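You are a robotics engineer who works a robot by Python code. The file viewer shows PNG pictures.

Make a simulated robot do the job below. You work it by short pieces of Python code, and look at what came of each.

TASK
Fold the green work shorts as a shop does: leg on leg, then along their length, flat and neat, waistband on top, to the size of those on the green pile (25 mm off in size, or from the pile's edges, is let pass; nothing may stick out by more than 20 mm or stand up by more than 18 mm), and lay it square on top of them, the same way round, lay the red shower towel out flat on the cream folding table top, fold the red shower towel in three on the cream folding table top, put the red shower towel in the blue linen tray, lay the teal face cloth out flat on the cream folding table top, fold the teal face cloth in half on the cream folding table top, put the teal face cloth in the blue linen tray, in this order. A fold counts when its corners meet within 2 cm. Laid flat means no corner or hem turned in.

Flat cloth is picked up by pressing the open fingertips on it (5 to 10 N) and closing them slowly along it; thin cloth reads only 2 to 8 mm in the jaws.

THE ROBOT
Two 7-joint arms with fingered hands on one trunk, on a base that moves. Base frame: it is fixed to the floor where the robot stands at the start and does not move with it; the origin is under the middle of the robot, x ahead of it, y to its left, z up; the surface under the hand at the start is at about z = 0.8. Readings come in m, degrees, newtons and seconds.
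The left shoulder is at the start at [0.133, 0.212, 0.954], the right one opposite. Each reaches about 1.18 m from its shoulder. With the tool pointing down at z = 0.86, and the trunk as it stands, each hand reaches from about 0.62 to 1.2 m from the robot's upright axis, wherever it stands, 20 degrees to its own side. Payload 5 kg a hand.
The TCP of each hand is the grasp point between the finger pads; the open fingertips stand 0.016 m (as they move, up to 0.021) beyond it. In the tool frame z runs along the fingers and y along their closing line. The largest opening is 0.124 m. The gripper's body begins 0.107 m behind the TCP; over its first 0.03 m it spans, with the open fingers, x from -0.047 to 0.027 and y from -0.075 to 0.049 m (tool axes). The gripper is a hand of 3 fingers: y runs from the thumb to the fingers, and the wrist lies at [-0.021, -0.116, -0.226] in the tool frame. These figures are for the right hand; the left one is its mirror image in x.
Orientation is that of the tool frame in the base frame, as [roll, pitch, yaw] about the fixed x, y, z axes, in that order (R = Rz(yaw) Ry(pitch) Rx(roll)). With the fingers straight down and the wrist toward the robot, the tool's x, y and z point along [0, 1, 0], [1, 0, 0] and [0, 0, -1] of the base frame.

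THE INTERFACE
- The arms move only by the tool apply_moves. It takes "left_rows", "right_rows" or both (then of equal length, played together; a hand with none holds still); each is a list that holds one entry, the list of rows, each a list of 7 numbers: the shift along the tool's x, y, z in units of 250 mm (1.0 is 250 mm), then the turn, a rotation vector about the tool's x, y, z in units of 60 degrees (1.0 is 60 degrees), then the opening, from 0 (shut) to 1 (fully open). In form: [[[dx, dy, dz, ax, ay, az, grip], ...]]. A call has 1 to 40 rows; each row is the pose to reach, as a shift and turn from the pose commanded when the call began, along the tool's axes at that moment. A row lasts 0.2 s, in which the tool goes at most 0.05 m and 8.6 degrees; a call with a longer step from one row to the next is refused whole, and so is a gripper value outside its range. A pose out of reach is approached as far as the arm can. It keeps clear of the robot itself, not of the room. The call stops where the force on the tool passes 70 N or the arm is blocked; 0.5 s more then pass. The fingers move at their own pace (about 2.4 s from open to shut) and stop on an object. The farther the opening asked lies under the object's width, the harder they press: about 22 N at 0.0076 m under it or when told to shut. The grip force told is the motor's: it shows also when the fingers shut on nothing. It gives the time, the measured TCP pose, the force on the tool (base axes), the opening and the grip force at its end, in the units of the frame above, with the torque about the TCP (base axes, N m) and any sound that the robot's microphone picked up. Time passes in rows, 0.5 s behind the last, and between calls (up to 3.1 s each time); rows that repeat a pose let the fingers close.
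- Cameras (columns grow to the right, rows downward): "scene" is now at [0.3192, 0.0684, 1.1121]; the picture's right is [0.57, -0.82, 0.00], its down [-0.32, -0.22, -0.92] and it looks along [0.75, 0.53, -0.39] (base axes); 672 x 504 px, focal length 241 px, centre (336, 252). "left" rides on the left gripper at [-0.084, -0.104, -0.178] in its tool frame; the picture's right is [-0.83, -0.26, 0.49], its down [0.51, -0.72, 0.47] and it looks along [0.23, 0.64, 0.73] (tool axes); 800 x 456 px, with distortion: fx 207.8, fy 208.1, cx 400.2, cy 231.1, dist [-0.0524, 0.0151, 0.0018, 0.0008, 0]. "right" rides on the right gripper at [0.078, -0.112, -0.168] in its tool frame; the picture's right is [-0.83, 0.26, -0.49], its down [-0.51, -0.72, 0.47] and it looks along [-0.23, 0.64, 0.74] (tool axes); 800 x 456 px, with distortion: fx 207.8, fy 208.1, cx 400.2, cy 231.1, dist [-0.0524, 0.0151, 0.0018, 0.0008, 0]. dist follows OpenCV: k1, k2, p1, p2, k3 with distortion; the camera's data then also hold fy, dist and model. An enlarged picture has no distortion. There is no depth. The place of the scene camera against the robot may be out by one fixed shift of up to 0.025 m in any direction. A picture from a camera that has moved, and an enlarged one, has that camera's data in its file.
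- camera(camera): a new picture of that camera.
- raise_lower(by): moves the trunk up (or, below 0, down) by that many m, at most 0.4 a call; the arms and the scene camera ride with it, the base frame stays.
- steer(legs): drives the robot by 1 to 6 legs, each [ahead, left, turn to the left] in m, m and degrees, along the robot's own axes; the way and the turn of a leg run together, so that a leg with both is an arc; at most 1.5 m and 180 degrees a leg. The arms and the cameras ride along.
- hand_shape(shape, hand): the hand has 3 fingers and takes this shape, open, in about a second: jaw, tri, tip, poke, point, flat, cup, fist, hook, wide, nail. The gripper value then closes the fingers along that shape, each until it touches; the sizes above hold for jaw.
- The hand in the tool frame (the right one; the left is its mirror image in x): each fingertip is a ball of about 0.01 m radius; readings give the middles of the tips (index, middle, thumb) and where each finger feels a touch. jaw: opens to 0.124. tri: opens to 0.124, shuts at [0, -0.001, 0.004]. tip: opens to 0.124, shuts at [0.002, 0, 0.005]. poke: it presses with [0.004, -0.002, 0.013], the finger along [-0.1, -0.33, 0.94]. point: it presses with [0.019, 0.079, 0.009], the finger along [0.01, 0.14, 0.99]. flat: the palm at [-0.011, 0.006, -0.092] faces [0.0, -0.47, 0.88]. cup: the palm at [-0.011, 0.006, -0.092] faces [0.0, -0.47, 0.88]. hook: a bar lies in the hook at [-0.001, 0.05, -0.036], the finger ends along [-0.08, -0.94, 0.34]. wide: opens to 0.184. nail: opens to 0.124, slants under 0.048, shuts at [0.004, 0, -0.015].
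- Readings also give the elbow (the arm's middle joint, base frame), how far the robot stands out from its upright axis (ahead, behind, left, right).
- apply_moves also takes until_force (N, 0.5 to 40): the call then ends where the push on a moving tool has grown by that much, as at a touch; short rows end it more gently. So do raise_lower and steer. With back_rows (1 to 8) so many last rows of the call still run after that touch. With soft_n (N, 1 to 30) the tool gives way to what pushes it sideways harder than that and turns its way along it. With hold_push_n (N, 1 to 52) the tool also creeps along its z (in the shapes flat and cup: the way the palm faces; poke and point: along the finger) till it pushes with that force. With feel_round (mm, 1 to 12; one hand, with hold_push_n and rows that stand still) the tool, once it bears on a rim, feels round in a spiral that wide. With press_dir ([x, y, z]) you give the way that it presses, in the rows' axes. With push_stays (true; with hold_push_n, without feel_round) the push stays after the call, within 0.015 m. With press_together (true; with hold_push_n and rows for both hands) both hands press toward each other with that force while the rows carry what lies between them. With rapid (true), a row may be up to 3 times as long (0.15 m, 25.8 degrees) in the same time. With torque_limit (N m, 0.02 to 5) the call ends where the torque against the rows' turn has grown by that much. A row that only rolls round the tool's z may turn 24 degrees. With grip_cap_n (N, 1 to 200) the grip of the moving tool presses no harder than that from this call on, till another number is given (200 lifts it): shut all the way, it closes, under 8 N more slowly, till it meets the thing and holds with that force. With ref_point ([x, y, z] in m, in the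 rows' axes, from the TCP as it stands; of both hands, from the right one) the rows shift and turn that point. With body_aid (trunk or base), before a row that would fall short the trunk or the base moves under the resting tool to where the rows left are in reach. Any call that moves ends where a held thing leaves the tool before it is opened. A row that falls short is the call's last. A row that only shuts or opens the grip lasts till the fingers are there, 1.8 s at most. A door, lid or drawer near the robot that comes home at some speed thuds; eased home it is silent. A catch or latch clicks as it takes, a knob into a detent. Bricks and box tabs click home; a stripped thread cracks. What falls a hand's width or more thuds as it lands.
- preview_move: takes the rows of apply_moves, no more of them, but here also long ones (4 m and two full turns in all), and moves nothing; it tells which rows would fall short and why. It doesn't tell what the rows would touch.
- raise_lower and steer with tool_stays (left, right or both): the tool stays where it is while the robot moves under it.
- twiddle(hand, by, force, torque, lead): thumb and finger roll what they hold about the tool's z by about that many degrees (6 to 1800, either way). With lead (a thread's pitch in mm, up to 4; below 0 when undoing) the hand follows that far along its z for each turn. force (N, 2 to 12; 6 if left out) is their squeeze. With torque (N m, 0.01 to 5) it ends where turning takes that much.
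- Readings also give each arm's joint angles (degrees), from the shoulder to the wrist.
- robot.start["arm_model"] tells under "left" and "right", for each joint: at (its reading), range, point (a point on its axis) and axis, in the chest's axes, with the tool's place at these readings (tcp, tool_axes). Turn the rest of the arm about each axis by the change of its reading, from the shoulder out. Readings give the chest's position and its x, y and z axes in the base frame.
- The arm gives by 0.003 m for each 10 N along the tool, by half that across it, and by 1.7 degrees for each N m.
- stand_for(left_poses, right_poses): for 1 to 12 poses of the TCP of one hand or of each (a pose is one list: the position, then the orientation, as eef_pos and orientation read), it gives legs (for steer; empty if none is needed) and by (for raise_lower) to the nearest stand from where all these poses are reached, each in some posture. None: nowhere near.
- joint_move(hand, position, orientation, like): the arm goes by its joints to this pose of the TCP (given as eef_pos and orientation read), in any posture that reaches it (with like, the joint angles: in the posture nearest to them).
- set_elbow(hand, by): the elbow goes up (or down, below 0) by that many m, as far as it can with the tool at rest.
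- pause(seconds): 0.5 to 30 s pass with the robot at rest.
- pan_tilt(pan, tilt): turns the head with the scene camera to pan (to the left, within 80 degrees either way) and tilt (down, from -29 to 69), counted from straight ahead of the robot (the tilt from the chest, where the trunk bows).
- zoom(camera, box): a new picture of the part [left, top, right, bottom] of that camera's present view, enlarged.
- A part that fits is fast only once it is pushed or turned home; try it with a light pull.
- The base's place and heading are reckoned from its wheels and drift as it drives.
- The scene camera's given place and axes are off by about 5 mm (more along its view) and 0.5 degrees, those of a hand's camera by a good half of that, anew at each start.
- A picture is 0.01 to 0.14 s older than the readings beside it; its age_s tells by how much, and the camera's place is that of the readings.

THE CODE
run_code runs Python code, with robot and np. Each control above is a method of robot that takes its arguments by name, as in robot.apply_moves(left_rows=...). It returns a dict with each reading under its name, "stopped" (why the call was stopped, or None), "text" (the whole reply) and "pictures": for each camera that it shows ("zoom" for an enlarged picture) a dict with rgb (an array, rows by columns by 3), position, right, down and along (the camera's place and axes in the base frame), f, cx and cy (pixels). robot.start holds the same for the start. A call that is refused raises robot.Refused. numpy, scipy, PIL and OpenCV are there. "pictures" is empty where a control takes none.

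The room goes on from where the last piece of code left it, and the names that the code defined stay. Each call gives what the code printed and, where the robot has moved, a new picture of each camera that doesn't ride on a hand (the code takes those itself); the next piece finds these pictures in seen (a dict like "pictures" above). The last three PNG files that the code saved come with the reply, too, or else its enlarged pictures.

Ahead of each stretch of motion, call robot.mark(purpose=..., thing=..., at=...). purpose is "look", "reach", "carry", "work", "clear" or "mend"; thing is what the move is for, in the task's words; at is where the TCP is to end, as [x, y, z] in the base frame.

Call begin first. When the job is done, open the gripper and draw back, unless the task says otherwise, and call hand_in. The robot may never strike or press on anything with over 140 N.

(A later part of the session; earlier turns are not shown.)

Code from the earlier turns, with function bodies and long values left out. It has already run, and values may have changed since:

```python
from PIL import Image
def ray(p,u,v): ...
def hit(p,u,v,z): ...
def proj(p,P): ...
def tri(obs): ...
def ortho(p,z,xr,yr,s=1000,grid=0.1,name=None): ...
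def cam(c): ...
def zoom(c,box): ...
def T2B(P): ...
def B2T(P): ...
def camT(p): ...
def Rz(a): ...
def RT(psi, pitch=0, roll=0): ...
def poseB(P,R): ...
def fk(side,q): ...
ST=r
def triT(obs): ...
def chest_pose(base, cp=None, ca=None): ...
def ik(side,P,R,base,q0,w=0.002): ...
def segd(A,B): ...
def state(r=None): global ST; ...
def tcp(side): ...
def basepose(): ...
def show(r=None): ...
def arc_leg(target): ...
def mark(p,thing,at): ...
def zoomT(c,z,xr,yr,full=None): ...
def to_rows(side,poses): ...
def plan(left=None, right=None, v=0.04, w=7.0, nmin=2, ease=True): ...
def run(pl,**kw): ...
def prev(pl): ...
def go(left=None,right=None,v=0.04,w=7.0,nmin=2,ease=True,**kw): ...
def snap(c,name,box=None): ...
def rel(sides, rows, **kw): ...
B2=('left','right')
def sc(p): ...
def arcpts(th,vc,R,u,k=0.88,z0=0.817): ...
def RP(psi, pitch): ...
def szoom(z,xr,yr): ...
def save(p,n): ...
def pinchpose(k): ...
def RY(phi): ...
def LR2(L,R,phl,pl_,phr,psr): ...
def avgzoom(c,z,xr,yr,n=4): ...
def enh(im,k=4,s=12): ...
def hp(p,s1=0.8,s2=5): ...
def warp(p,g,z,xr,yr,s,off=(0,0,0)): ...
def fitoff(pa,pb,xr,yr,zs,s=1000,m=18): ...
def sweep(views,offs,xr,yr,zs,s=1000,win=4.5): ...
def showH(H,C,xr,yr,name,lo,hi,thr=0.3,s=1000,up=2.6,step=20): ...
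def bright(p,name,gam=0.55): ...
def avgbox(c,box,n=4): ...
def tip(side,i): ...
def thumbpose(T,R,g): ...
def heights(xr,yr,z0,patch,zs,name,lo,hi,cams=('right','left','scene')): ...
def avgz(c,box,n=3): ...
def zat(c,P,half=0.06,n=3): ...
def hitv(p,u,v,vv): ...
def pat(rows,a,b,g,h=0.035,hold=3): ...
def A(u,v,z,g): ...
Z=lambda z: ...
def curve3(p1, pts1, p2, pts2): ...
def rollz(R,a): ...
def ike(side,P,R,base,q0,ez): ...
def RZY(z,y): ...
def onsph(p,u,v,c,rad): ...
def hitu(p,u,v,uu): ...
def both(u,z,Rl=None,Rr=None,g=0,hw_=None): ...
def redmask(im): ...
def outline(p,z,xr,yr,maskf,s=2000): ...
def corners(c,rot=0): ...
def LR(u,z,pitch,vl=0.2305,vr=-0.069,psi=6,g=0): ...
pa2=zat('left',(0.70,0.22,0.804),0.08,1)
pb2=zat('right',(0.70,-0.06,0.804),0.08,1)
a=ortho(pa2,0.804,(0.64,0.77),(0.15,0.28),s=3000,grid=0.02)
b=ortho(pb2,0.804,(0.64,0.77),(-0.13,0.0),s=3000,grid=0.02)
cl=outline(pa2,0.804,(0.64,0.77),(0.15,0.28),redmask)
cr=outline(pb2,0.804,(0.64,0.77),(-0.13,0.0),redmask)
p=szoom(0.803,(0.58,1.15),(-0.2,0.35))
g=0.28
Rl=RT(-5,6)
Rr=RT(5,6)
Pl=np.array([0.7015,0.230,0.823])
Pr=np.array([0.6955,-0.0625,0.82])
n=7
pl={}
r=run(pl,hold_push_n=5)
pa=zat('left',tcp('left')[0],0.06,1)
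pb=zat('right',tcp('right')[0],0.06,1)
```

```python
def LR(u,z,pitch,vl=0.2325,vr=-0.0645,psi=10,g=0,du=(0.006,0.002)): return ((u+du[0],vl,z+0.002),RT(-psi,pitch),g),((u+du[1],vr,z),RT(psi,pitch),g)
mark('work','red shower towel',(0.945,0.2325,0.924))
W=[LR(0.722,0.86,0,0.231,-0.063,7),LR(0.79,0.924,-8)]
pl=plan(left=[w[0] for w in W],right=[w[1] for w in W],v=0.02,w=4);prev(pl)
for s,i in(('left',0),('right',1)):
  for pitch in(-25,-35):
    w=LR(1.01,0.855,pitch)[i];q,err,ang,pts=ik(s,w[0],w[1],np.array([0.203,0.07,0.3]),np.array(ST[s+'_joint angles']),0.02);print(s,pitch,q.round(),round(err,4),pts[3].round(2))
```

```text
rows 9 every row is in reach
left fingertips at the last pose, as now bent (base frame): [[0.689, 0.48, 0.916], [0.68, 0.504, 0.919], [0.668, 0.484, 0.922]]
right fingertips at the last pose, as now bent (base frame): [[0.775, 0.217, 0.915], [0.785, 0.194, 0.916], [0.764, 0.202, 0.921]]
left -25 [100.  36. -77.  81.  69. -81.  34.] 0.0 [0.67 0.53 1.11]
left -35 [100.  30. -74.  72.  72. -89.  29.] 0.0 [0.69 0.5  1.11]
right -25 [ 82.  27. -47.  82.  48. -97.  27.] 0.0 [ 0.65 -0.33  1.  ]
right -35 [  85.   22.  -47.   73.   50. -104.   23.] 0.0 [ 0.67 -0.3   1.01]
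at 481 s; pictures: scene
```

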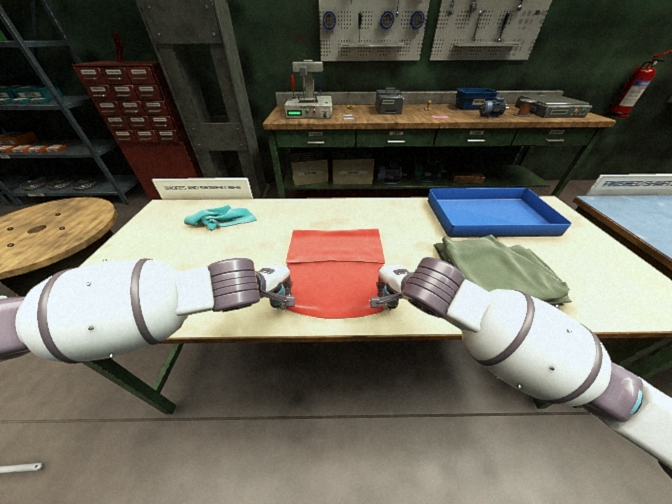

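```python
r=run(pl);show(r)
r=robot.steer(legs=[arc_leg((0.203,0.0705,0.3))]);show(r)
pa=zat('left',tcp('left')[0]+[-0.03,-0.04,-0.05],0.14,1);bright(pa,'a.png',0.8)
pb=zat('right',tcp('right')[0]+[-0.03,0.04,-0.05],0.14,1);bright(pb,'b.png',0.8)
pc=zat('scene',(0.92,0.08,0.85),0.2,1);bright(pc,'c.png',0.8)
```

```text
t 483.8 stopped None base [0.0527 0.0699 0.3   ]
left [0.7974 0.2334 0.9227] z [-0.14  0.02 -0.99] y [ 0.98 -0.17 -0.14] F [-0.3 -0.1 -0.1] gap 0.0028 ff 22.2 
    q [103.8, 48.9, -80.9, 107.6, 59.0, -72.1, 51.1] elb [0.45 0.62 1.16]
right [ 0.7935 -0.0647  0.9202] z [-0.14 -0.03 -0.99] y [ 0.98  0.17 -0.14] F [ 0.2  0.  -0.3] gap 0.005 ff 22.2 
    q [77.8, 37.8, -46.2, 108.4, 44.6, -91.6, 39.3] elb [ 0.44 -0.41  1.  ]
  > left joints allow a turn about the tool's z of: [200.0, -130.0]
  > right joints allow a turn about the tool's z of: [130.0, -210.0]
t 486.0 stopped None base [0.2003 0.0738 0.4   ]
left [0.946  0.2366 0.923 ] z [-0.14  0.02 -0.99] y [ 0.98 -0.17 -0.14] F [-0.2 -0.2  0.1] gap 0.0028 ff 22.3 
    q [103.8, 49.0, -80.9, 107.6, 59.0, -72.0, 51.1] elb [0.6  0.63 1.16]
right [ 0.9419 -0.0614  0.9204] z [-0.14 -0.03 -0.99] y [ 0.98  0.17 -0.14] F [ 0.3 -0.1 -0.4] gap 0.005 ff 21.7 
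    q [77.7, 37.8, -46.2, 108.4, 44.5, -91.5, 39.3] elb [ 0.59 -0.41  1.  ]
at 486 s; pictures: scene, a.png, b.png, c.png
```

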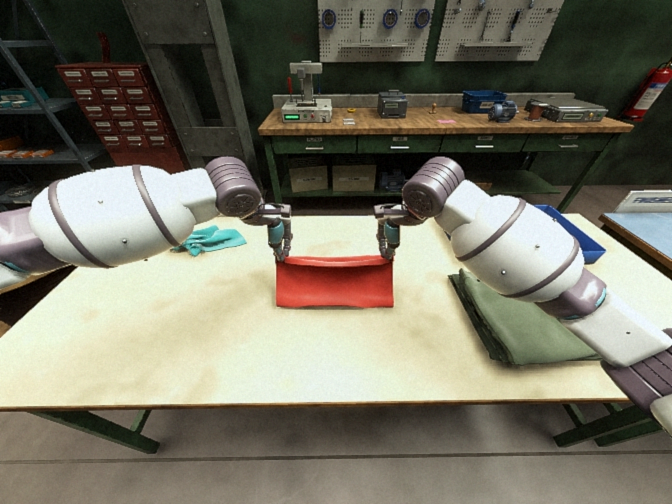

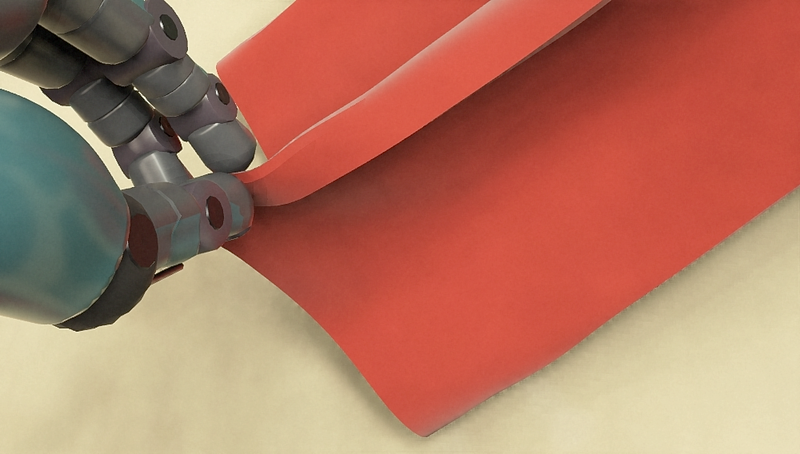

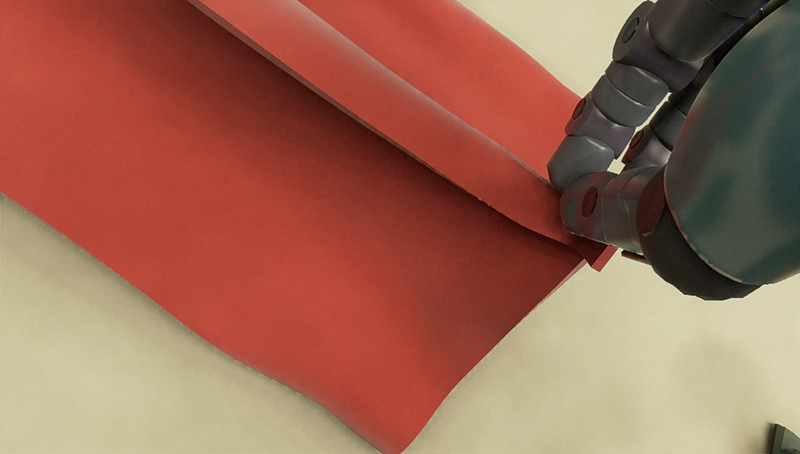

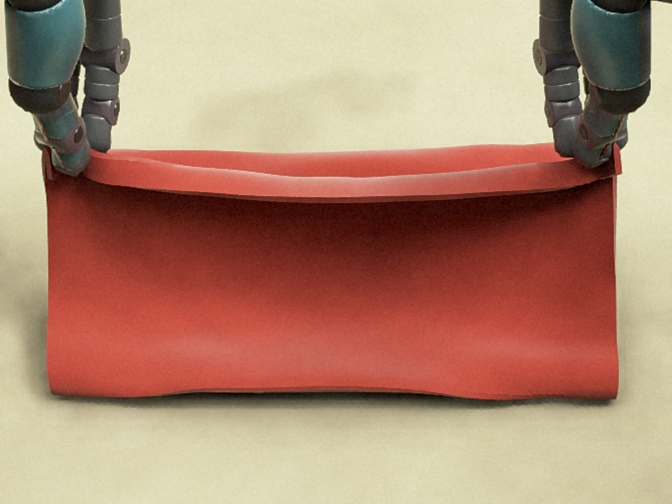

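```python
for z in(0.808,0.815): print(z,[hit(pc,u,v,z).round(3) for u,v in[(52,394),(200,390),(340,391),(480,398),(612,398)]],hit(pa,425,436,z).round(3))
print('first nose',[hit(pc,u,v,0.822).round(3) for u,v in[(120,150),(300,152),(520,144)]],hit(pa,218,66,0.822).round(3))
```

```text
0.808 [array([0.847, 0.242, 0.808]), array([0.851, 0.158, 0.808]), array([0.851, 0.077, 0.808]), array([ 0.847, -0.003,  0.808]), array([ 0.847, -0.079,  0.808])] [0.86  0.248 0.808]
0.815 [array([0.843, 0.24 , 0.815]), array([0.846, 0.157, 0.815]), array([0.846, 0.077, 0.815]), array([ 0.842, -0.002,  0.815]), array([ 0.842, -0.077,  0.815])] [0.86  0.246 0.815]
first nose [array([1.038, 0.23 , 0.822]), array([1.037, 0.106, 0.822]), array([ 1.046, -0.046,  0.822])] [1.049 0.246 0.822]
at 486 s; pictures: none, as the robot has not moved
```

```python
mark('work','red shower towel',(1.014,0.2325,0.855))
W=[LR(0.975,0.892,-22,0.2325,-0.0645,9),LR(1.008,0.853,-32,0.2325,-0.0645,8,du=(0.004,0.005))]
pl=plan(left=[w[0] for w in W],right=[w[1] for w in W],v=0.016,w=4);prev(pl)
r=run(pl);show(r)
pa=zat('left',tcp('left')[0]+[-0.03,-0.03,-0.02],0.12,1);bright(pa,'a.png',0.8)
pb=zat('right',tcp('right')[0]+[-0.03,0.03,-0.02],0.12,1);bright(pb,'b.png',0.8)
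pc=zat('scene',(0.94,0.08,0.83),0.2,1);bright(pc,'c.png',0.8)
c=outline(pc,0.813,(0.78,1.1),(-0.13,0.29),redmask);print([(v,c[abs(c[:,1]-v)<0.001][:,0].min().round(4)) for v in(0.235,0.15,0.08,0,-0.072)])
```

```text
rows 9 every row is in reach
left fingertips at the last pose, as now bent (base frame): [[0.887, 0.55, 0.843], [0.878, 0.573, 0.849], [0.871, 0.553, 0.856]]
right fingertips at the last pose, as now bent (base frame): [[0.978, 0.288, 0.844], [0.989, 0.266, 0.846], [0.976, 0.277, 0.854]]
t 488.4 stopped None base [0.2003 0.0738 0.4   ]
left [1.0122 0.2326 0.8545] z [-0.52  0.07 -0.85] y [ 0.84 -0.12 -0.53] F [ 0.  -0.2  0.3] gap 0.0014 ff 21.7 
    q [104.5, 32.5, -83.2, 74.7, 76.4, -82.3, 33.6] elb [0.68 0.52 1.14]
right [ 1.0133 -0.0648  0.853 ] z [-0.53 -0.08 -0.85] y [ 0.84  0.12 -0.53] F [ 0.9  0.  -0.7] gap 0.0048 ff 21.5 
    q [86.5, 24.9, -50.3, 74.4, 52.8, -99.5, 27.0] elb [ 0.67 -0.31  1.02]
  > left joints allow a turn about the tool's z of: [90.0, -110.0]
  > right joints allow a turn about the tool's z of: [110.0, -90.0]
[(0.235, np.float64(0.8595)), (0.15, np.float64(0.852)), (0.08, np.float64(0.8505)), (0, np.float64(0.8535)), (-0.072, np.float64(0.854))]
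at 489 s; pictures: scene, a.png, b.png, c.png
```

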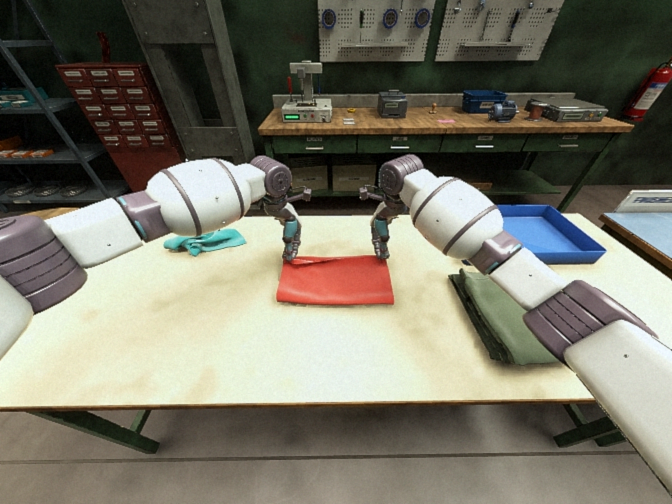

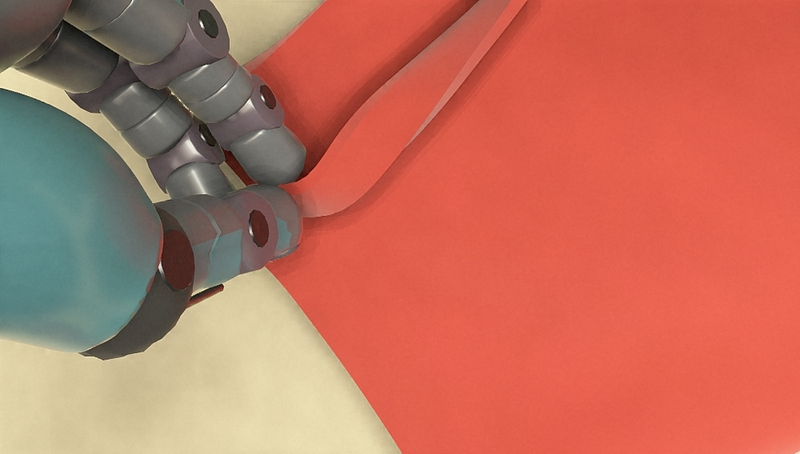

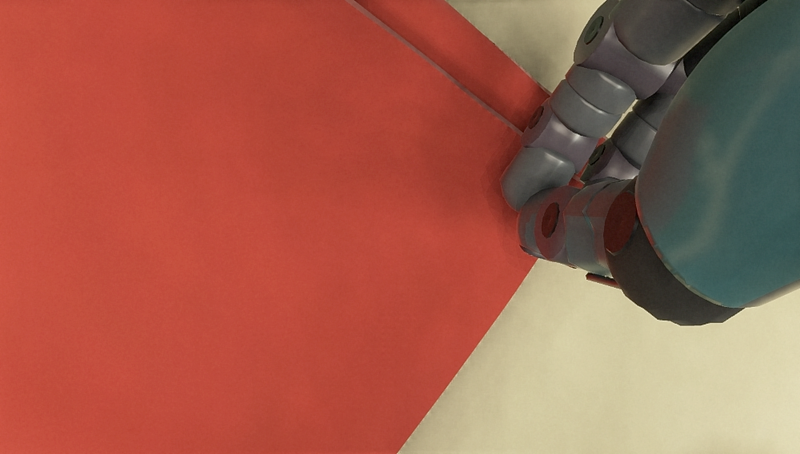

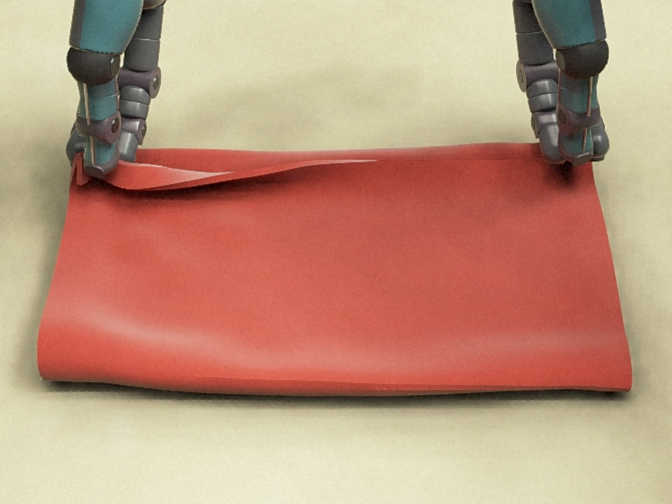

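```python
print('R hem',[hit(pb,u,v,0.828).round(3) for u,v in[(352,2),(520,130)]],'R nose',[hit(pb,u,v,0.82).round(3) for u,v in[(450,3),(550,95)]])
mark('clear','red shower towel',(1.04,0.2325,0.90))
T=tip('left',2);R1=RT(-8,-32);R2=RT(-8,-15);print(T,tip('left',0))
PR=tcp('right')[0]
wl=[thumbpose(T+[0.003,0,0.003],R1,0.12),thumbpose(T+[0.015,0,0.002],RT(-8,-22),0.2),thumbpose(T+[0.035,0,-0.002],RT(-8,-12),0.22),thumbpose(T+[0.04,0,0.02],RT(-8,-8),0.25),thumbpose(T+[0.02,0,0.045],RT(-10,0),0.28)]
wr=[(PR+[0,0,0.004],None,0.1),(PR+[0,0,0.012],RT(8,-25),0.16),(PR+[0,0,0.025],RT(8,-15),0.22),(PR+[0.005,0,0.04],RT(9,-8),0.25),(PR+[0.01,0,0.048],RT(10,0),0.28)]
pl=plan(left=wl,right=wr,v=0.009,w=4);print(len(pl['left']))
r=run(pl);show(r)
pa=zat('left',(1.02,0.21,0.82),0.08,1);bright(pa,'a.png',0.8)
pb=zat('right',(1.02,-0.05,0.82),0.08,1);bright(pb,'b.png',0.8)
pc=zat('scene',(0.94,0.08,0.83),0.2,1);bright(pc,'c.png',0.8)
```

```text
R hem [array([1.027, 0.02 , 0.828]), array([ 1.031, -0.047,  0.828])] R nose [array([ 1.05 , -0.003,  0.82 ]), array([ 1.049, -0.05 ,  0.82 ])]
[1.0056 0.2302 0.8567] [1.0192 0.2227 0.8433]
15
t 492.7 stopped None base [0.2003 0.0738 0.4   ]
left [1.0535 0.2252 0.9049] z [-0. -0. -1.] y [ 0.99 -0.17 -0.  ] F [-0.1  0.4 -0.2] gap 0.0338 ff 0.0 
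    q [103.0, 42.3, -81.6, 93.9, 53.2, -62.0, 47.3] elb [0.63 0.58 1.14]
right [ 1.0233 -0.0651  0.9009] z [ 0.  0. -1.] y [0.99 0.17 0.  ] F [ 0.3 -0.1 -0.1] gap 0.0346 ff 0.0 
    q [77.8, 35.7, -46.8, 99.8, 38.4, -79.4, 35.5] elb [ 0.6  -0.39  0.99]
  > left joints allow a turn about the tool's z of: [180.0, -150.0]
  > right joints allow a turn about the tool's z of: [60.0, -200.0]
at 493 s; pictures: scene, a.png, b.png, c.png
```

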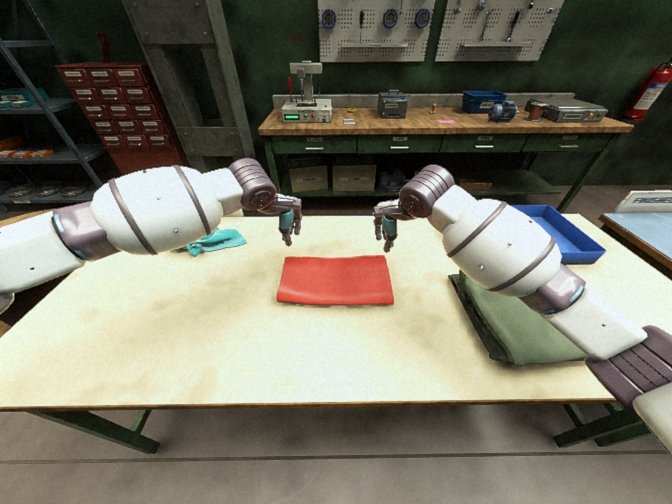

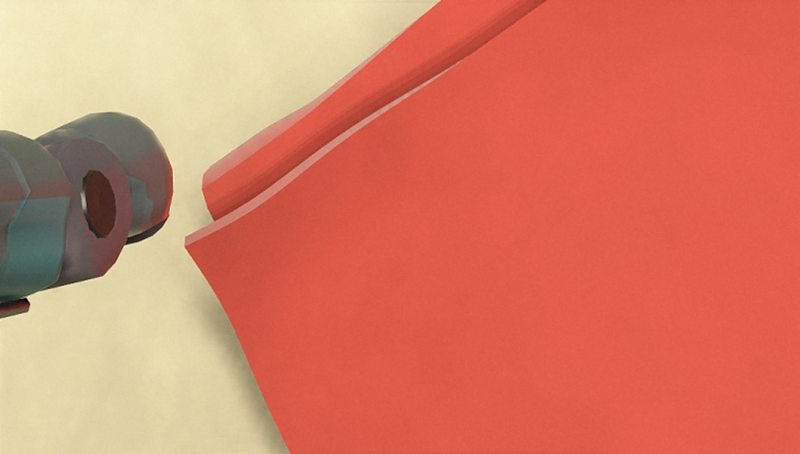

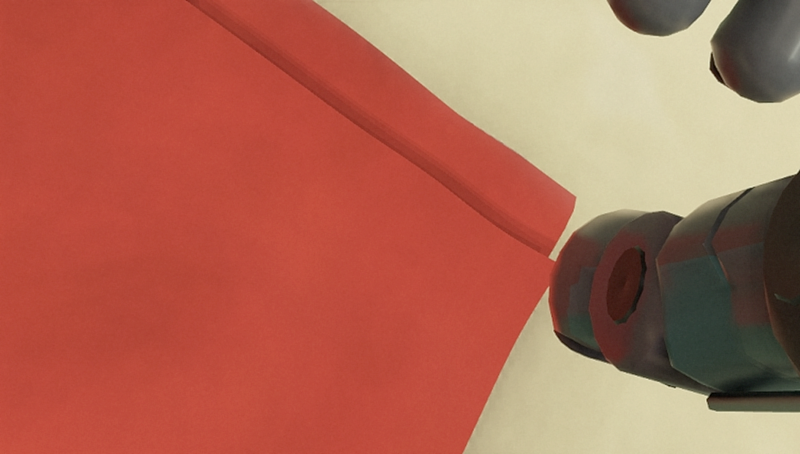

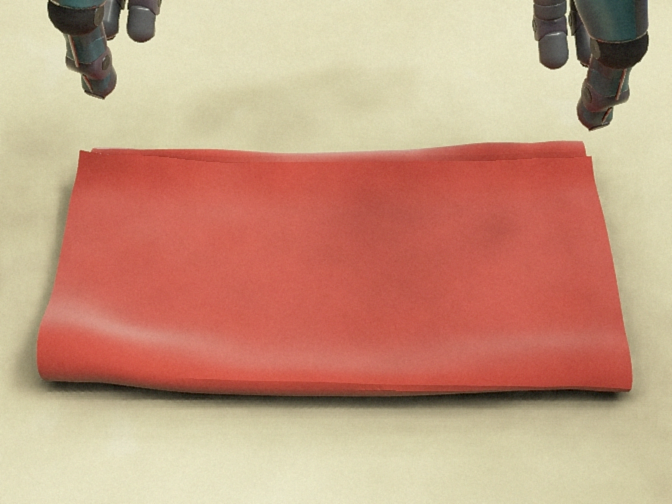

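```python
def adj(p,d): q=dict(p);q['position']=p['position']+np.array(d);return q
paL=adj(pa,(-0.010,-0.005,0));pbR=adj(pb,(-0.001,-0.004,0))
print('L corner',tri([(paL,185,245),(pc,79,151)]),'L nose',tri([(paL,203,178),(pc,92,149)]))
print('R corner',tri([(pbR,558,263),(pc,592,156)]),'R nose',tri([(pbR,576,198),(pc,583,141)]))
for z in(0.82,0.83): print(z,hit(pa,185,240,z).round(4),hit(pa,203,178,z).round(4),hit(pb,558,263,z).round(4),hit(pb,576,198,z).round(4))
```

```text
L corner (array([1.0307, 0.2488, 0.8262]), [0.0001, 0.0001]) L nose (array([1.0466, 0.2443, 0.813 ]), [0.0001, 0.0001])
R corner (array([ 1.0314, -0.0863,  0.8232]), [0.0003, 0.0003]) R nose (array([ 1.0481, -0.0835,  0.8213]), [0.0001, 0.0001])
0.82 [1.0442 0.2563 0.82  ] [1.0535 0.2462 0.82  ] [ 1.0342 -0.083   0.82  ] [ 1.05   -0.0799  0.82  ]
0.83 [1.0401 0.2517 0.83  ] [1.049 0.242 0.83 ] [ 1.0284 -0.0798  0.83  ] [ 1.0435 -0.0769  0.83  ]
at 493 s; pictures: none, as the robot has not moved
```

```python
mark('work','red shower towel',(1.045,0.225,0.838))
g=0.28;Rl=RT(-10,18);Rr=RT(10,18)
Tl=np.array([1.003,0.227,0.833]);Tr=np.array([0.995,-0.056,0.829])
r=go(left=[thumbpose(Tl+[0,0,0.025],Rl,g),thumbpose(Tl,Rl,g)],right=[thumbpose(Tr+[0,0,0.025],Rr,g),thumbpose(Tr,Rr,g)],v=0.025);show(r)
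r=rel(B2,{'left':[((0,0,-0.003),g),((0,0,-0.006),g),((0,0,-0.007),g)],'right':[((0,0,-0.003),g),((0,0,-0.006),g),((0,0,-0.007),g)]});show(r)
print(tip('left',2),tip('right',2))
pa0=zat('left',(1.03,0.225,0.82),0.06,1);pb0=zat('right',(1.025,-0.06,0.82),0.06,1);Image.fromarray(np.vstack([pa0['rgb'],pb0['rgb']])).save('a.png')
```

```text
t 494.3 stopped None base [0.2003 0.0738 0.4   ]
left [1.0269 0.2228 0.8441] z [ 0.3  -0.05 -0.95] y [ 0.94 -0.16  0.31] F [-0.1 -0.1  0. ] gap 0.0338 ff 0.2 
    q [91.2, 47.7, -81.3, 104.6, 21.0, -51.8, 66.7] elb [0.58 0.62 1.08]
right [ 1.02   -0.0513  0.8403] z [ 0.31  0.05 -0.95] y [0.94 0.17 0.31] F [-0.1  0.1  0. ] gap 0.0346 ff 0.0 
    q [65.6, 38.1, -47.3, 105.9, 17.3, -60.2, 44.2] elb [ 0.54 -0.41  0.94]
  > left joints allow a turn about the tool's z of: [40.0, -130.0]
  > right joints allow a turn about the tool's z of: [130.0, -220.0]
t 495.2 stopped None base [0.2003 0.0738 0.4   ]
left [1.0278 0.2229 0.8373] z [ 0.3  -0.05 -0.95] y [ 0.94 -0.16  0.3 ] F [-0.1  0.3  0.3] gap 0.034 ff 0.1 
    q [90.7, 47.5, -81.3, 104.1, 20.4, -51.4, 66.8] elb [0.58 0.62 1.08]
right [ 1.02   -0.0519  0.8337] z [ 0.31  0.05 -0.95] y [0.94 0.17 0.31] F [-0.2  0.1  1.1] gap 0.0347 ff 0.1 
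    q [65.2, 38.0, -47.4, 105.5, 16.8, -59.7, 44.2] elb [ 0.53 -0.41  0.94]
  > left joints allow a turn about the tool's z of: [40.0, -130.0]
  > right joints allow a turn about the tool's z of: [130.0, -220.0]
[1.0028 0.2274 0.8266] [ 0.9942 -0.0563  0.8215]
at 495 s; pictures: scene, a.png
```

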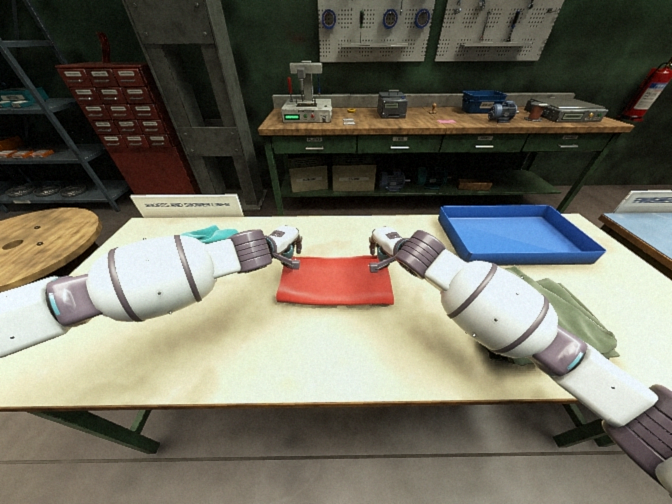

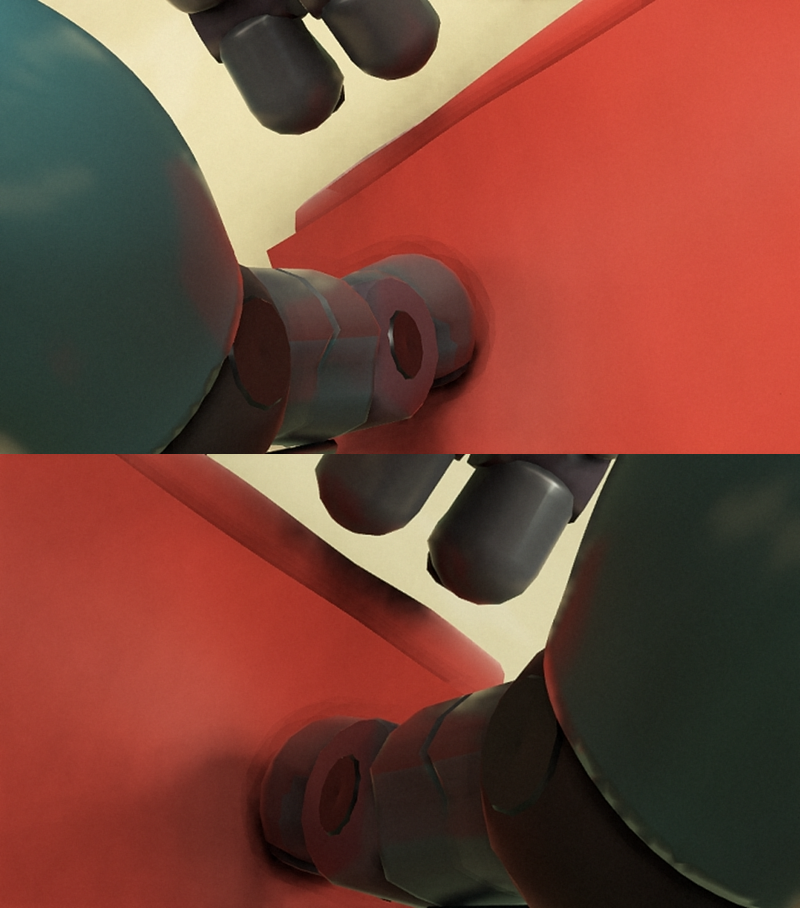

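```python
r=rel(B2,{'left':[((0.0033*i,-0.0005*i,-0.0006),g) for i in range(1,5)],'right':[((0.004*i,0.0002*i,0.0005),g) for i in range(1,5)]});show(r)
pa=zat('left',(1.04,0.225,0.82),0.06,1);pb=zat('right',(1.035,-0.06,0.82),0.06,1);Image.fromarray(np.vstack([pa['rgb'],pb['rgb']])).save('a.png')
pc=zat('scene',(0.94,0.08,0.83),0.2,1);bright(pc,'c.png',0.8)
c=outline(pc,0.813,(0.78,1.1),(-0.13,0.29),redmask);print([(v,c[abs(c[:,1]-v)<0.001][:,0].min().round(4)) for v in(0.235,0.15,0.08,0,-0.072)])
```

```text
t 496.7 stopped None base [0.2003 0.0738 0.4   ]
left [1.0405 0.2204 0.8373] z [ 0.3  -0.04 -0.95] y [ 0.94 -0.16  0.3 ] F [-0.9  0.3  0.4] gap 0.0344 ff 0.0 
    q [91.0, 46.3, -81.1, 102.0, 21.3, -50.7, 65.8] elb [0.59 0.61 1.08]
right [ 1.0359 -0.0503  0.8337] z [ 0.31  0.05 -0.95] y [0.94 0.17 0.31] F [-0.9  0.2  1. ] gap 0.0353 ff 0.2 
    q [66.3, 36.9, -47.4, 103.0, 17.5, -59.0, 43.1] elb [ 0.54 -0.4   0.94]
  > left joints allow a turn about the tool's z of: [40.0, -130.0]
  > right joints allow a turn about the tool's z of: [140.0, -210.0]
[(0.235, np.float64(0.8615)), (0.15, np.float64(0.852)), (0.08, np.float64(0.8505)), (0, np.float64(0.856)), (-0.072, np.float64(0.861))]
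at 497 s; pictures: scene, a.png, c.png
```

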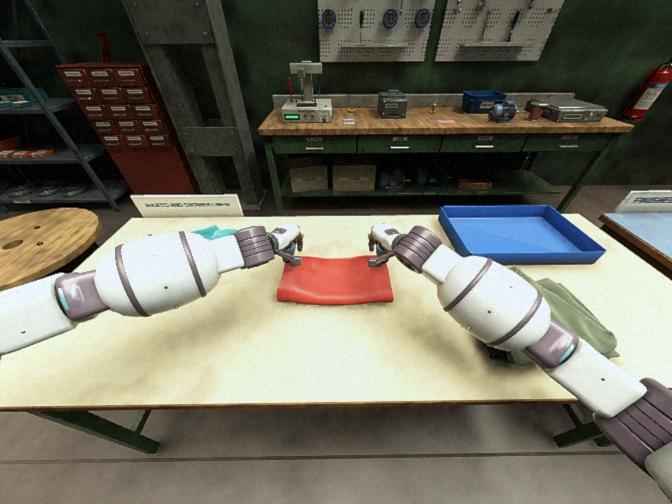

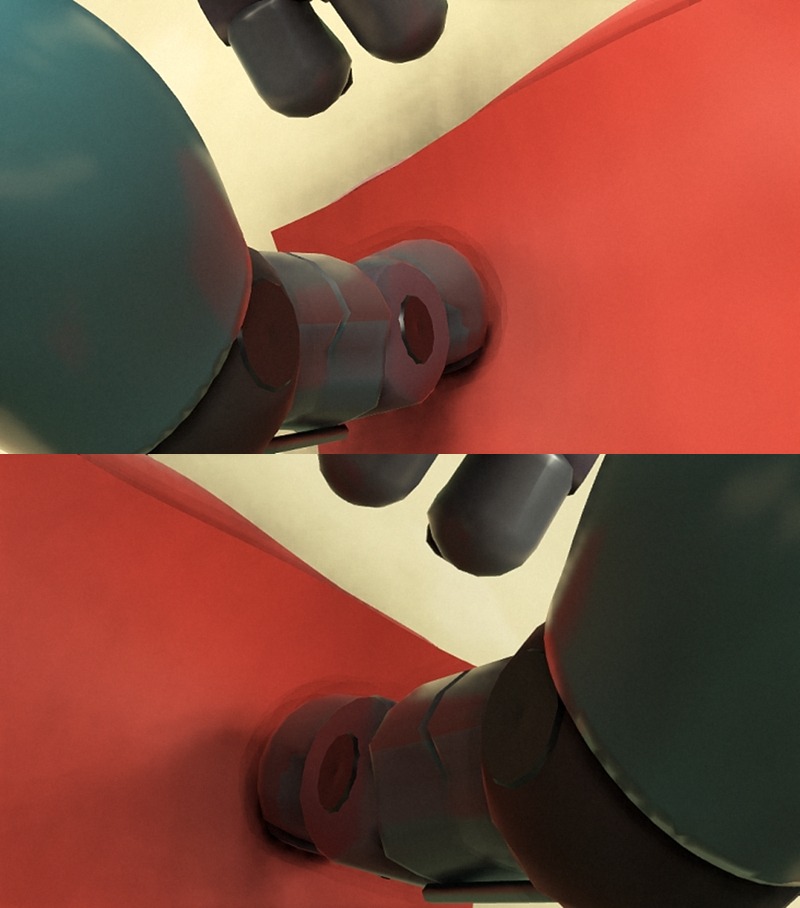

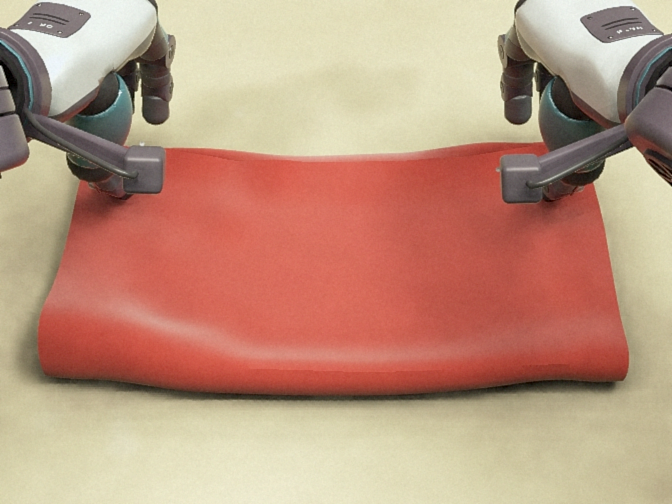

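```python
mark('clear','red shower towel',(1.04,0.222,0.895))
PL,PR=tcp('left')[0],tcp('right')[0]
r=go(left=[(PL+[0,0,0.015],None,g),((1.045,0.228,0.895),RT(-6,2),0.33)],right=[(PR+[0,0,0.015],None,g),((1.037,-0.058,0.892),RT(6,2),0.33)],v=0.02,w=5);show(r)
pa=zat('left',(1.02,0.21,0.82),0.08,1);pb=zat('right',(1.02,-0.05,0.82),0.08,1);Image.fromarray(np.vstack([pa['rgb'],pb['rgb']])).save('a.png')
pc=zat('scene',(0.94,0.08,0.83),0.2,1);bright(pc,'c.png',0.8)
pd=zat('left',(0.88,0.21,0.82),0.08,1);pe=zat('right',(0.88,-0.05,0.82),0.08,1);Image.fromarray(np.vstack([pd['rgb'],pe['rgb']])).save('b.png')
```

```text
t 498.4 stopped None base [0.2003 0.0738 0.4   ]
left [1.0444 0.2286 0.8946] z [ 0.04 -0.01 -1.  ] y [ 0.99 -0.1   0.04] F [0.  0.1 0.2] gap 0.0397 ff 0.1 
    q [101.4, 43.6, -81.7, 97.1, 47.3, -62.6, 54.5] elb [0.63 0.59 1.13]
right [ 1.037  -0.0585  0.892 ] z [ 0.03  0.01 -1.  ] y [0.99 0.11 0.03] F [ 0.3 -0.1  0. ] gap 0.0401 ff 0.0 
    q [77.4, 34.1, -47.2, 98.5, 34.1, -78.7, 39.1] elb [ 0.61 -0.38  0.99]
  > left joints allow a turn about the tool's z of: [200.0, -140.0]
  > right joints allow a turn about the tool's z of: [60.0, -200.0]
at 498 s; pictures: scene, a.png, c.png, b.png
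```

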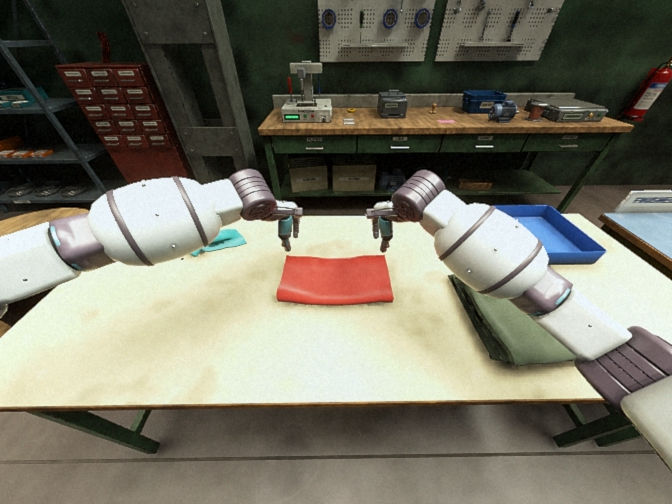

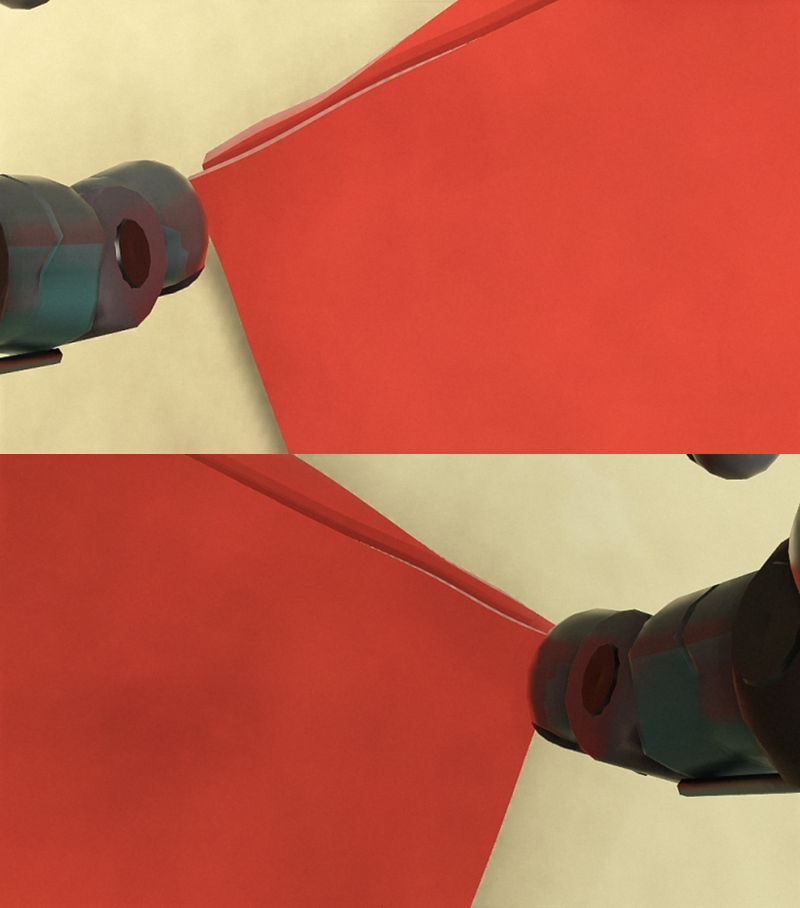

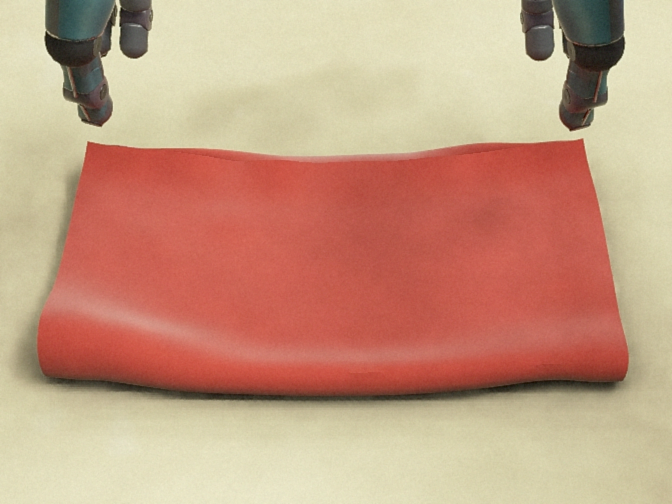

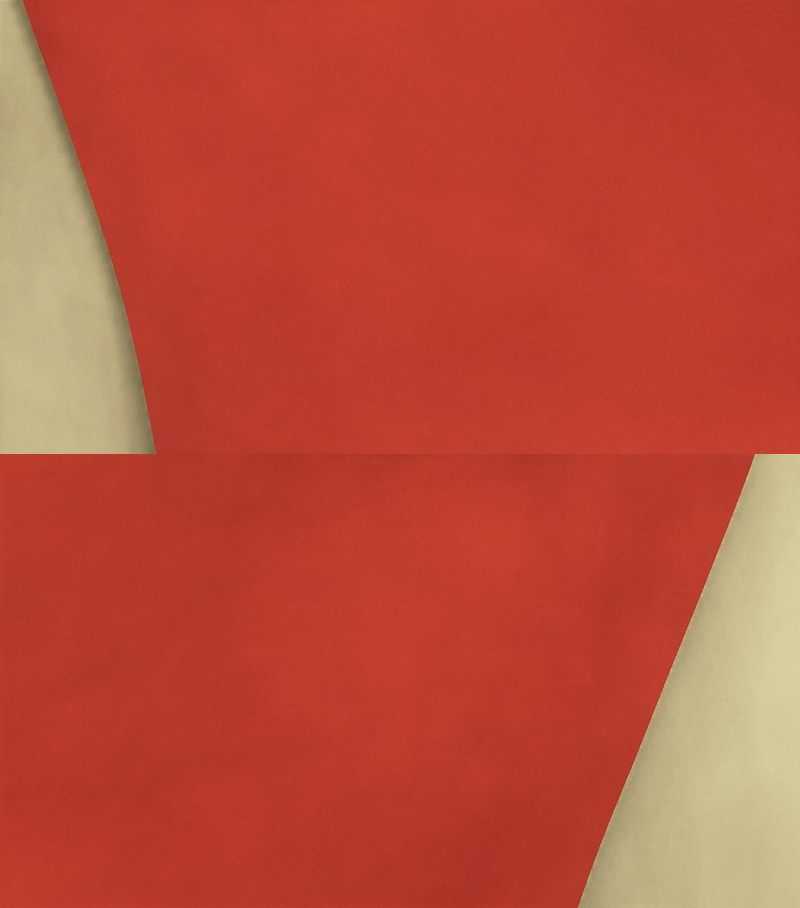

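```python
mark('look','red shower towel',(1.02,0.285,0.865))
pl=plan(left=[((1.02,0.285,0.865),RT(-62,40),0.33)],v=0.03,w=7);prev(pl)
r=run(pl);show(r)
pd=zat('left',(0.89,0.24,0.815),0.06,2);bright(pd,'a.png',0.7)
pe=zat('left',(0.96,0.24,0.815),0.13,2);bright(pe,'b.png',0.7)
```

```text
rows 12 every row is in reach
left fingertips at the last pose, as now bent (base frame): [[0.88, 0.585, 0.88], [0.897, 0.604, 0.88], [0.851, 0.624, 0.842]]
t 501.2 stopped None base [0.2003 0.0738 0.4   ]
left [1.0209 0.2852 0.8645] z [ 0.31 -0.56 -0.77] y [ 0.36 -0.68  0.64] F [-0.   0.2 -0.8] gap 0.0398 ff 0.0 
    q [69.8, 49.5, -49.0, 81.8, 135.0, -40.9, -80.0] elb [0.51 0.63 1.  ]
right [ 1.0374 -0.0585  0.8919] z [ 0.03  0.01 -1.  ] y [0.99 0.11 0.03] F [ 0.2 -0.1 -0.2] gap 0.0401 ff 0.1 
    q [77.4, 34.1, -47.2, 98.5, 34.1, -78.7, 39.1] elb [ 0.61 -0.38  0.99]
  > left joints allow a turn about the tool's z of: [130.0, -40.0]
at 501 s; pictures: scene, a.png, b.png
```

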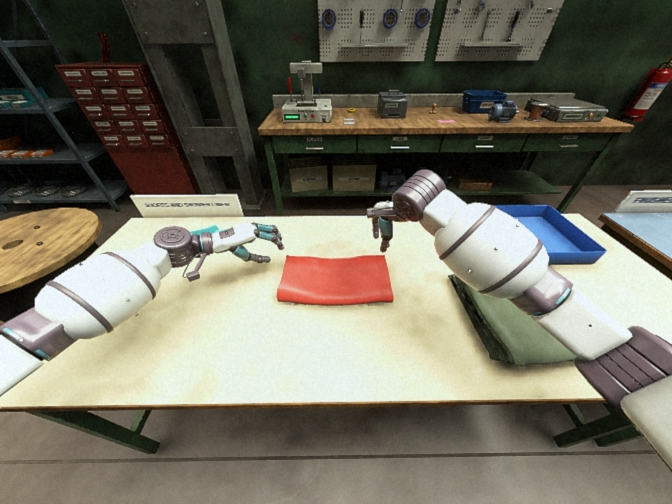

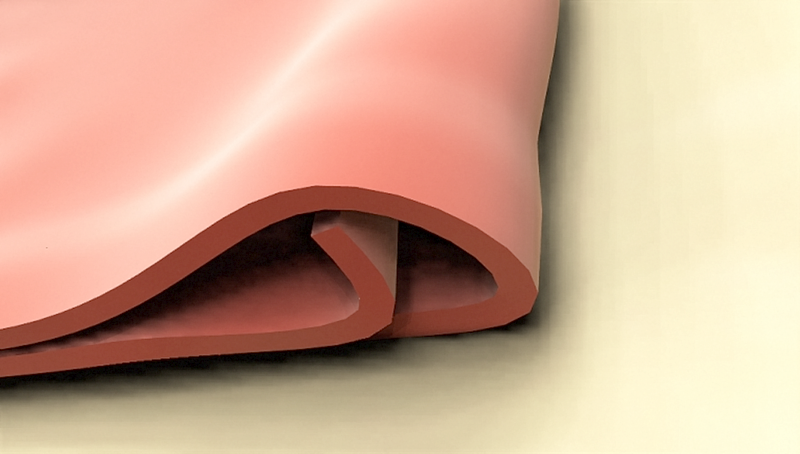

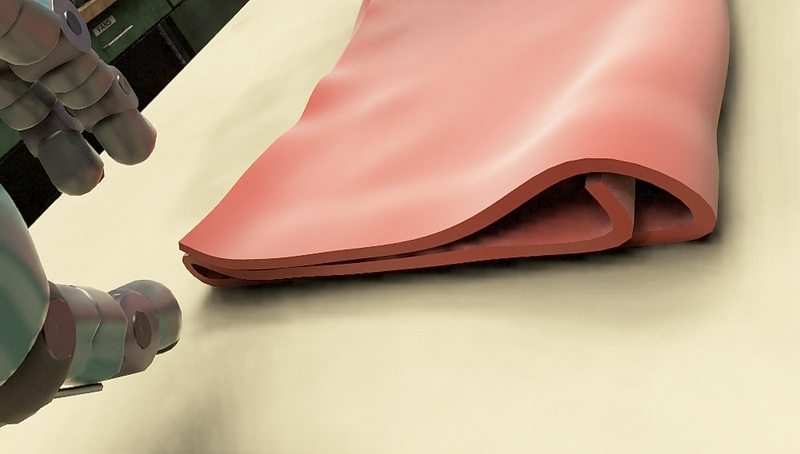

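```python
for n,(u,v) in dict(tip=(320,230),bend=(393,305),topu=(335,210),nose=(535,295),nosein=(497,290),flapTop=(250,335),topunder=(200,265),top0=(60,340)).items(): print(n,hitv(pd,u,v,0.251).round(4))
q0=np.array(ST['right_joint angles'])
for P,R in(((1.02,-0.115,0.885),RT(62,36)),((0.90,-0.08,0.83),RT(80,45))):
    q,err,ang,pts=ik('right',P,R,basepose(),q0,0.05);print(q.round(),pts[3:].round(2))
    q,err,ang,pts=ike('right',P,R,basepose(),q0,1.08);print(q.round(),err,pts[3:].round(2))
```

```text
tip [0.8955 0.251  0.824 ]
bend [0.8921 0.251  0.8096]
topu [0.8923 0.251  0.8268]
nose [0.8756 0.251  0.8082]
nosein [0.8793 0.251  0.8098]
flapTop [0.913  0.251  0.8075]
topunder [0.9139 0.251  0.8216]
top0 [0.9429 0.251  0.8115]
[ 55.  25.  -5.  86.  87. -69. -57.] [[ 0.51 -0.34  0.86]
 [ 0.65 -0.34  0.89]
 [ 0.93 -0.32  1.  ]
 [ 0.96 -0.28  0.98]
 [ 1.02 -0.11  0.89]]
[ 85.  55. -71.  86. 145. -33. -80.] 1.832879631174504e-07 [[ 0.54 -0.51  1.08]
 [ 0.67 -0.47  1.05]
 [ 0.93 -0.32  1.  ]
 [ 0.96 -0.28  0.98]
 [ 1.02 -0.12  0.89]]
[ 45.  17.   4.  89.  97. -87. -72.] [[ 0.45 -0.28  0.81]
 [ 0.59 -0.3   0.82]
 [ 0.88 -0.32  0.91]
 [ 0.89 -0.27  0.9 ]
 [ 0.9  -0.08  0.83]]
[  76.   56.  -71.   89.  162.  -47. -105.] 0.0001759073790952706 [[ 0.51 -0.52  1.05]
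 [ 0.64 -0.47  0.99]
 [ 0.88 -0.32  0.91]
 [ 0.89 -0.27  0.9 ]
 [ 0.9  -0.08  0.83]]
at 501 s; pictures: none, as the robot has not moved
```

```python
mark('mend','red shower towel',(0.90,0.215,0.845))
g=0.33;R=RT(-58,36)
TP=lambda u,v,z:thumbpose((u,v,z),R,g)
r=go(left=[TP(0.95,0.265,0.865),TP(0.916,0.233,0.852),TP(0.912,0.232,0.838)],v=0.025);show(r)
pd=zat('left',(0.89,0.24,0.815),0.06,1);a=pd['rgb']
r=go(left=[TP(0.904,0.232,0.832),TP(0.892,0.232,0.828)],v=0.005);show(r)
pd=zat('left',(0.89,0.24,0.815),0.06,1);Image.fromarray(np.vstack([a,pd['rgb']])).save('a.png')
pc=zat('scene',(0.94,0.08,0.83),0.2,1);bright(pc,'c.png',0.8)
```

```text
t 503.0 stopped None base [0.2003 0.0738 0.4   ]
left [0.9243 0.2134 0.8591] z [ 0.31 -0.5  -0.81] y [ 0.43 -0.69  0.59] F [-0.2  0.1 -0.3] gap 0.0398 ff 0.1 
    q [70.9, 58.2, -61.7, 103.7, 122.9, -19.9, -61.6] elb [0.47 0.68 1.04]
right [ 1.0372 -0.0585  0.892 ] z [ 0.03  0.01 -1.  ] y [0.99 0.11 0.03] F [0.1 0.1 0. ] gap 0.0401 ff 0.1 
    q [77.3, 34.1, -47.3, 98.4, 34.1, -78.6, 39.1] elb [ 0.61 -0.38  0.99]
  > left joints allow a turn about the tool's z of: [160.0, -10.0]
t 504.8 stopped None base [0.2003 0.0738 0.4   ]
left [0.9035 0.2124 0.8483] z [ 0.31 -0.5  -0.81] y [ 0.42 -0.69  0.59] F [ 0.1  0.2 -0.3] gap 0.0398 ff 0.1 
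    q [68.0, 59.3, -60.8, 106.1, 122.5, -18.3, -62.8] elb [0.46 0.68 1.04]
right [ 1.037  -0.0585  0.8921] z [ 0.03  0.01 -1.  ] y [0.99 0.11 0.03] F [ 0.1  0.2 -0.1] gap 0.0401 ff 0.0 
    q [77.3, 34.1, -47.3, 98.4, 34.1, -78.6, 39.1] elb [ 0.61 -0.38  0.99]
  > left joints allow a turn about the tool's z of: [170.0, -10.0]
at 505 s; pictures: scene, a.png, c.png
```

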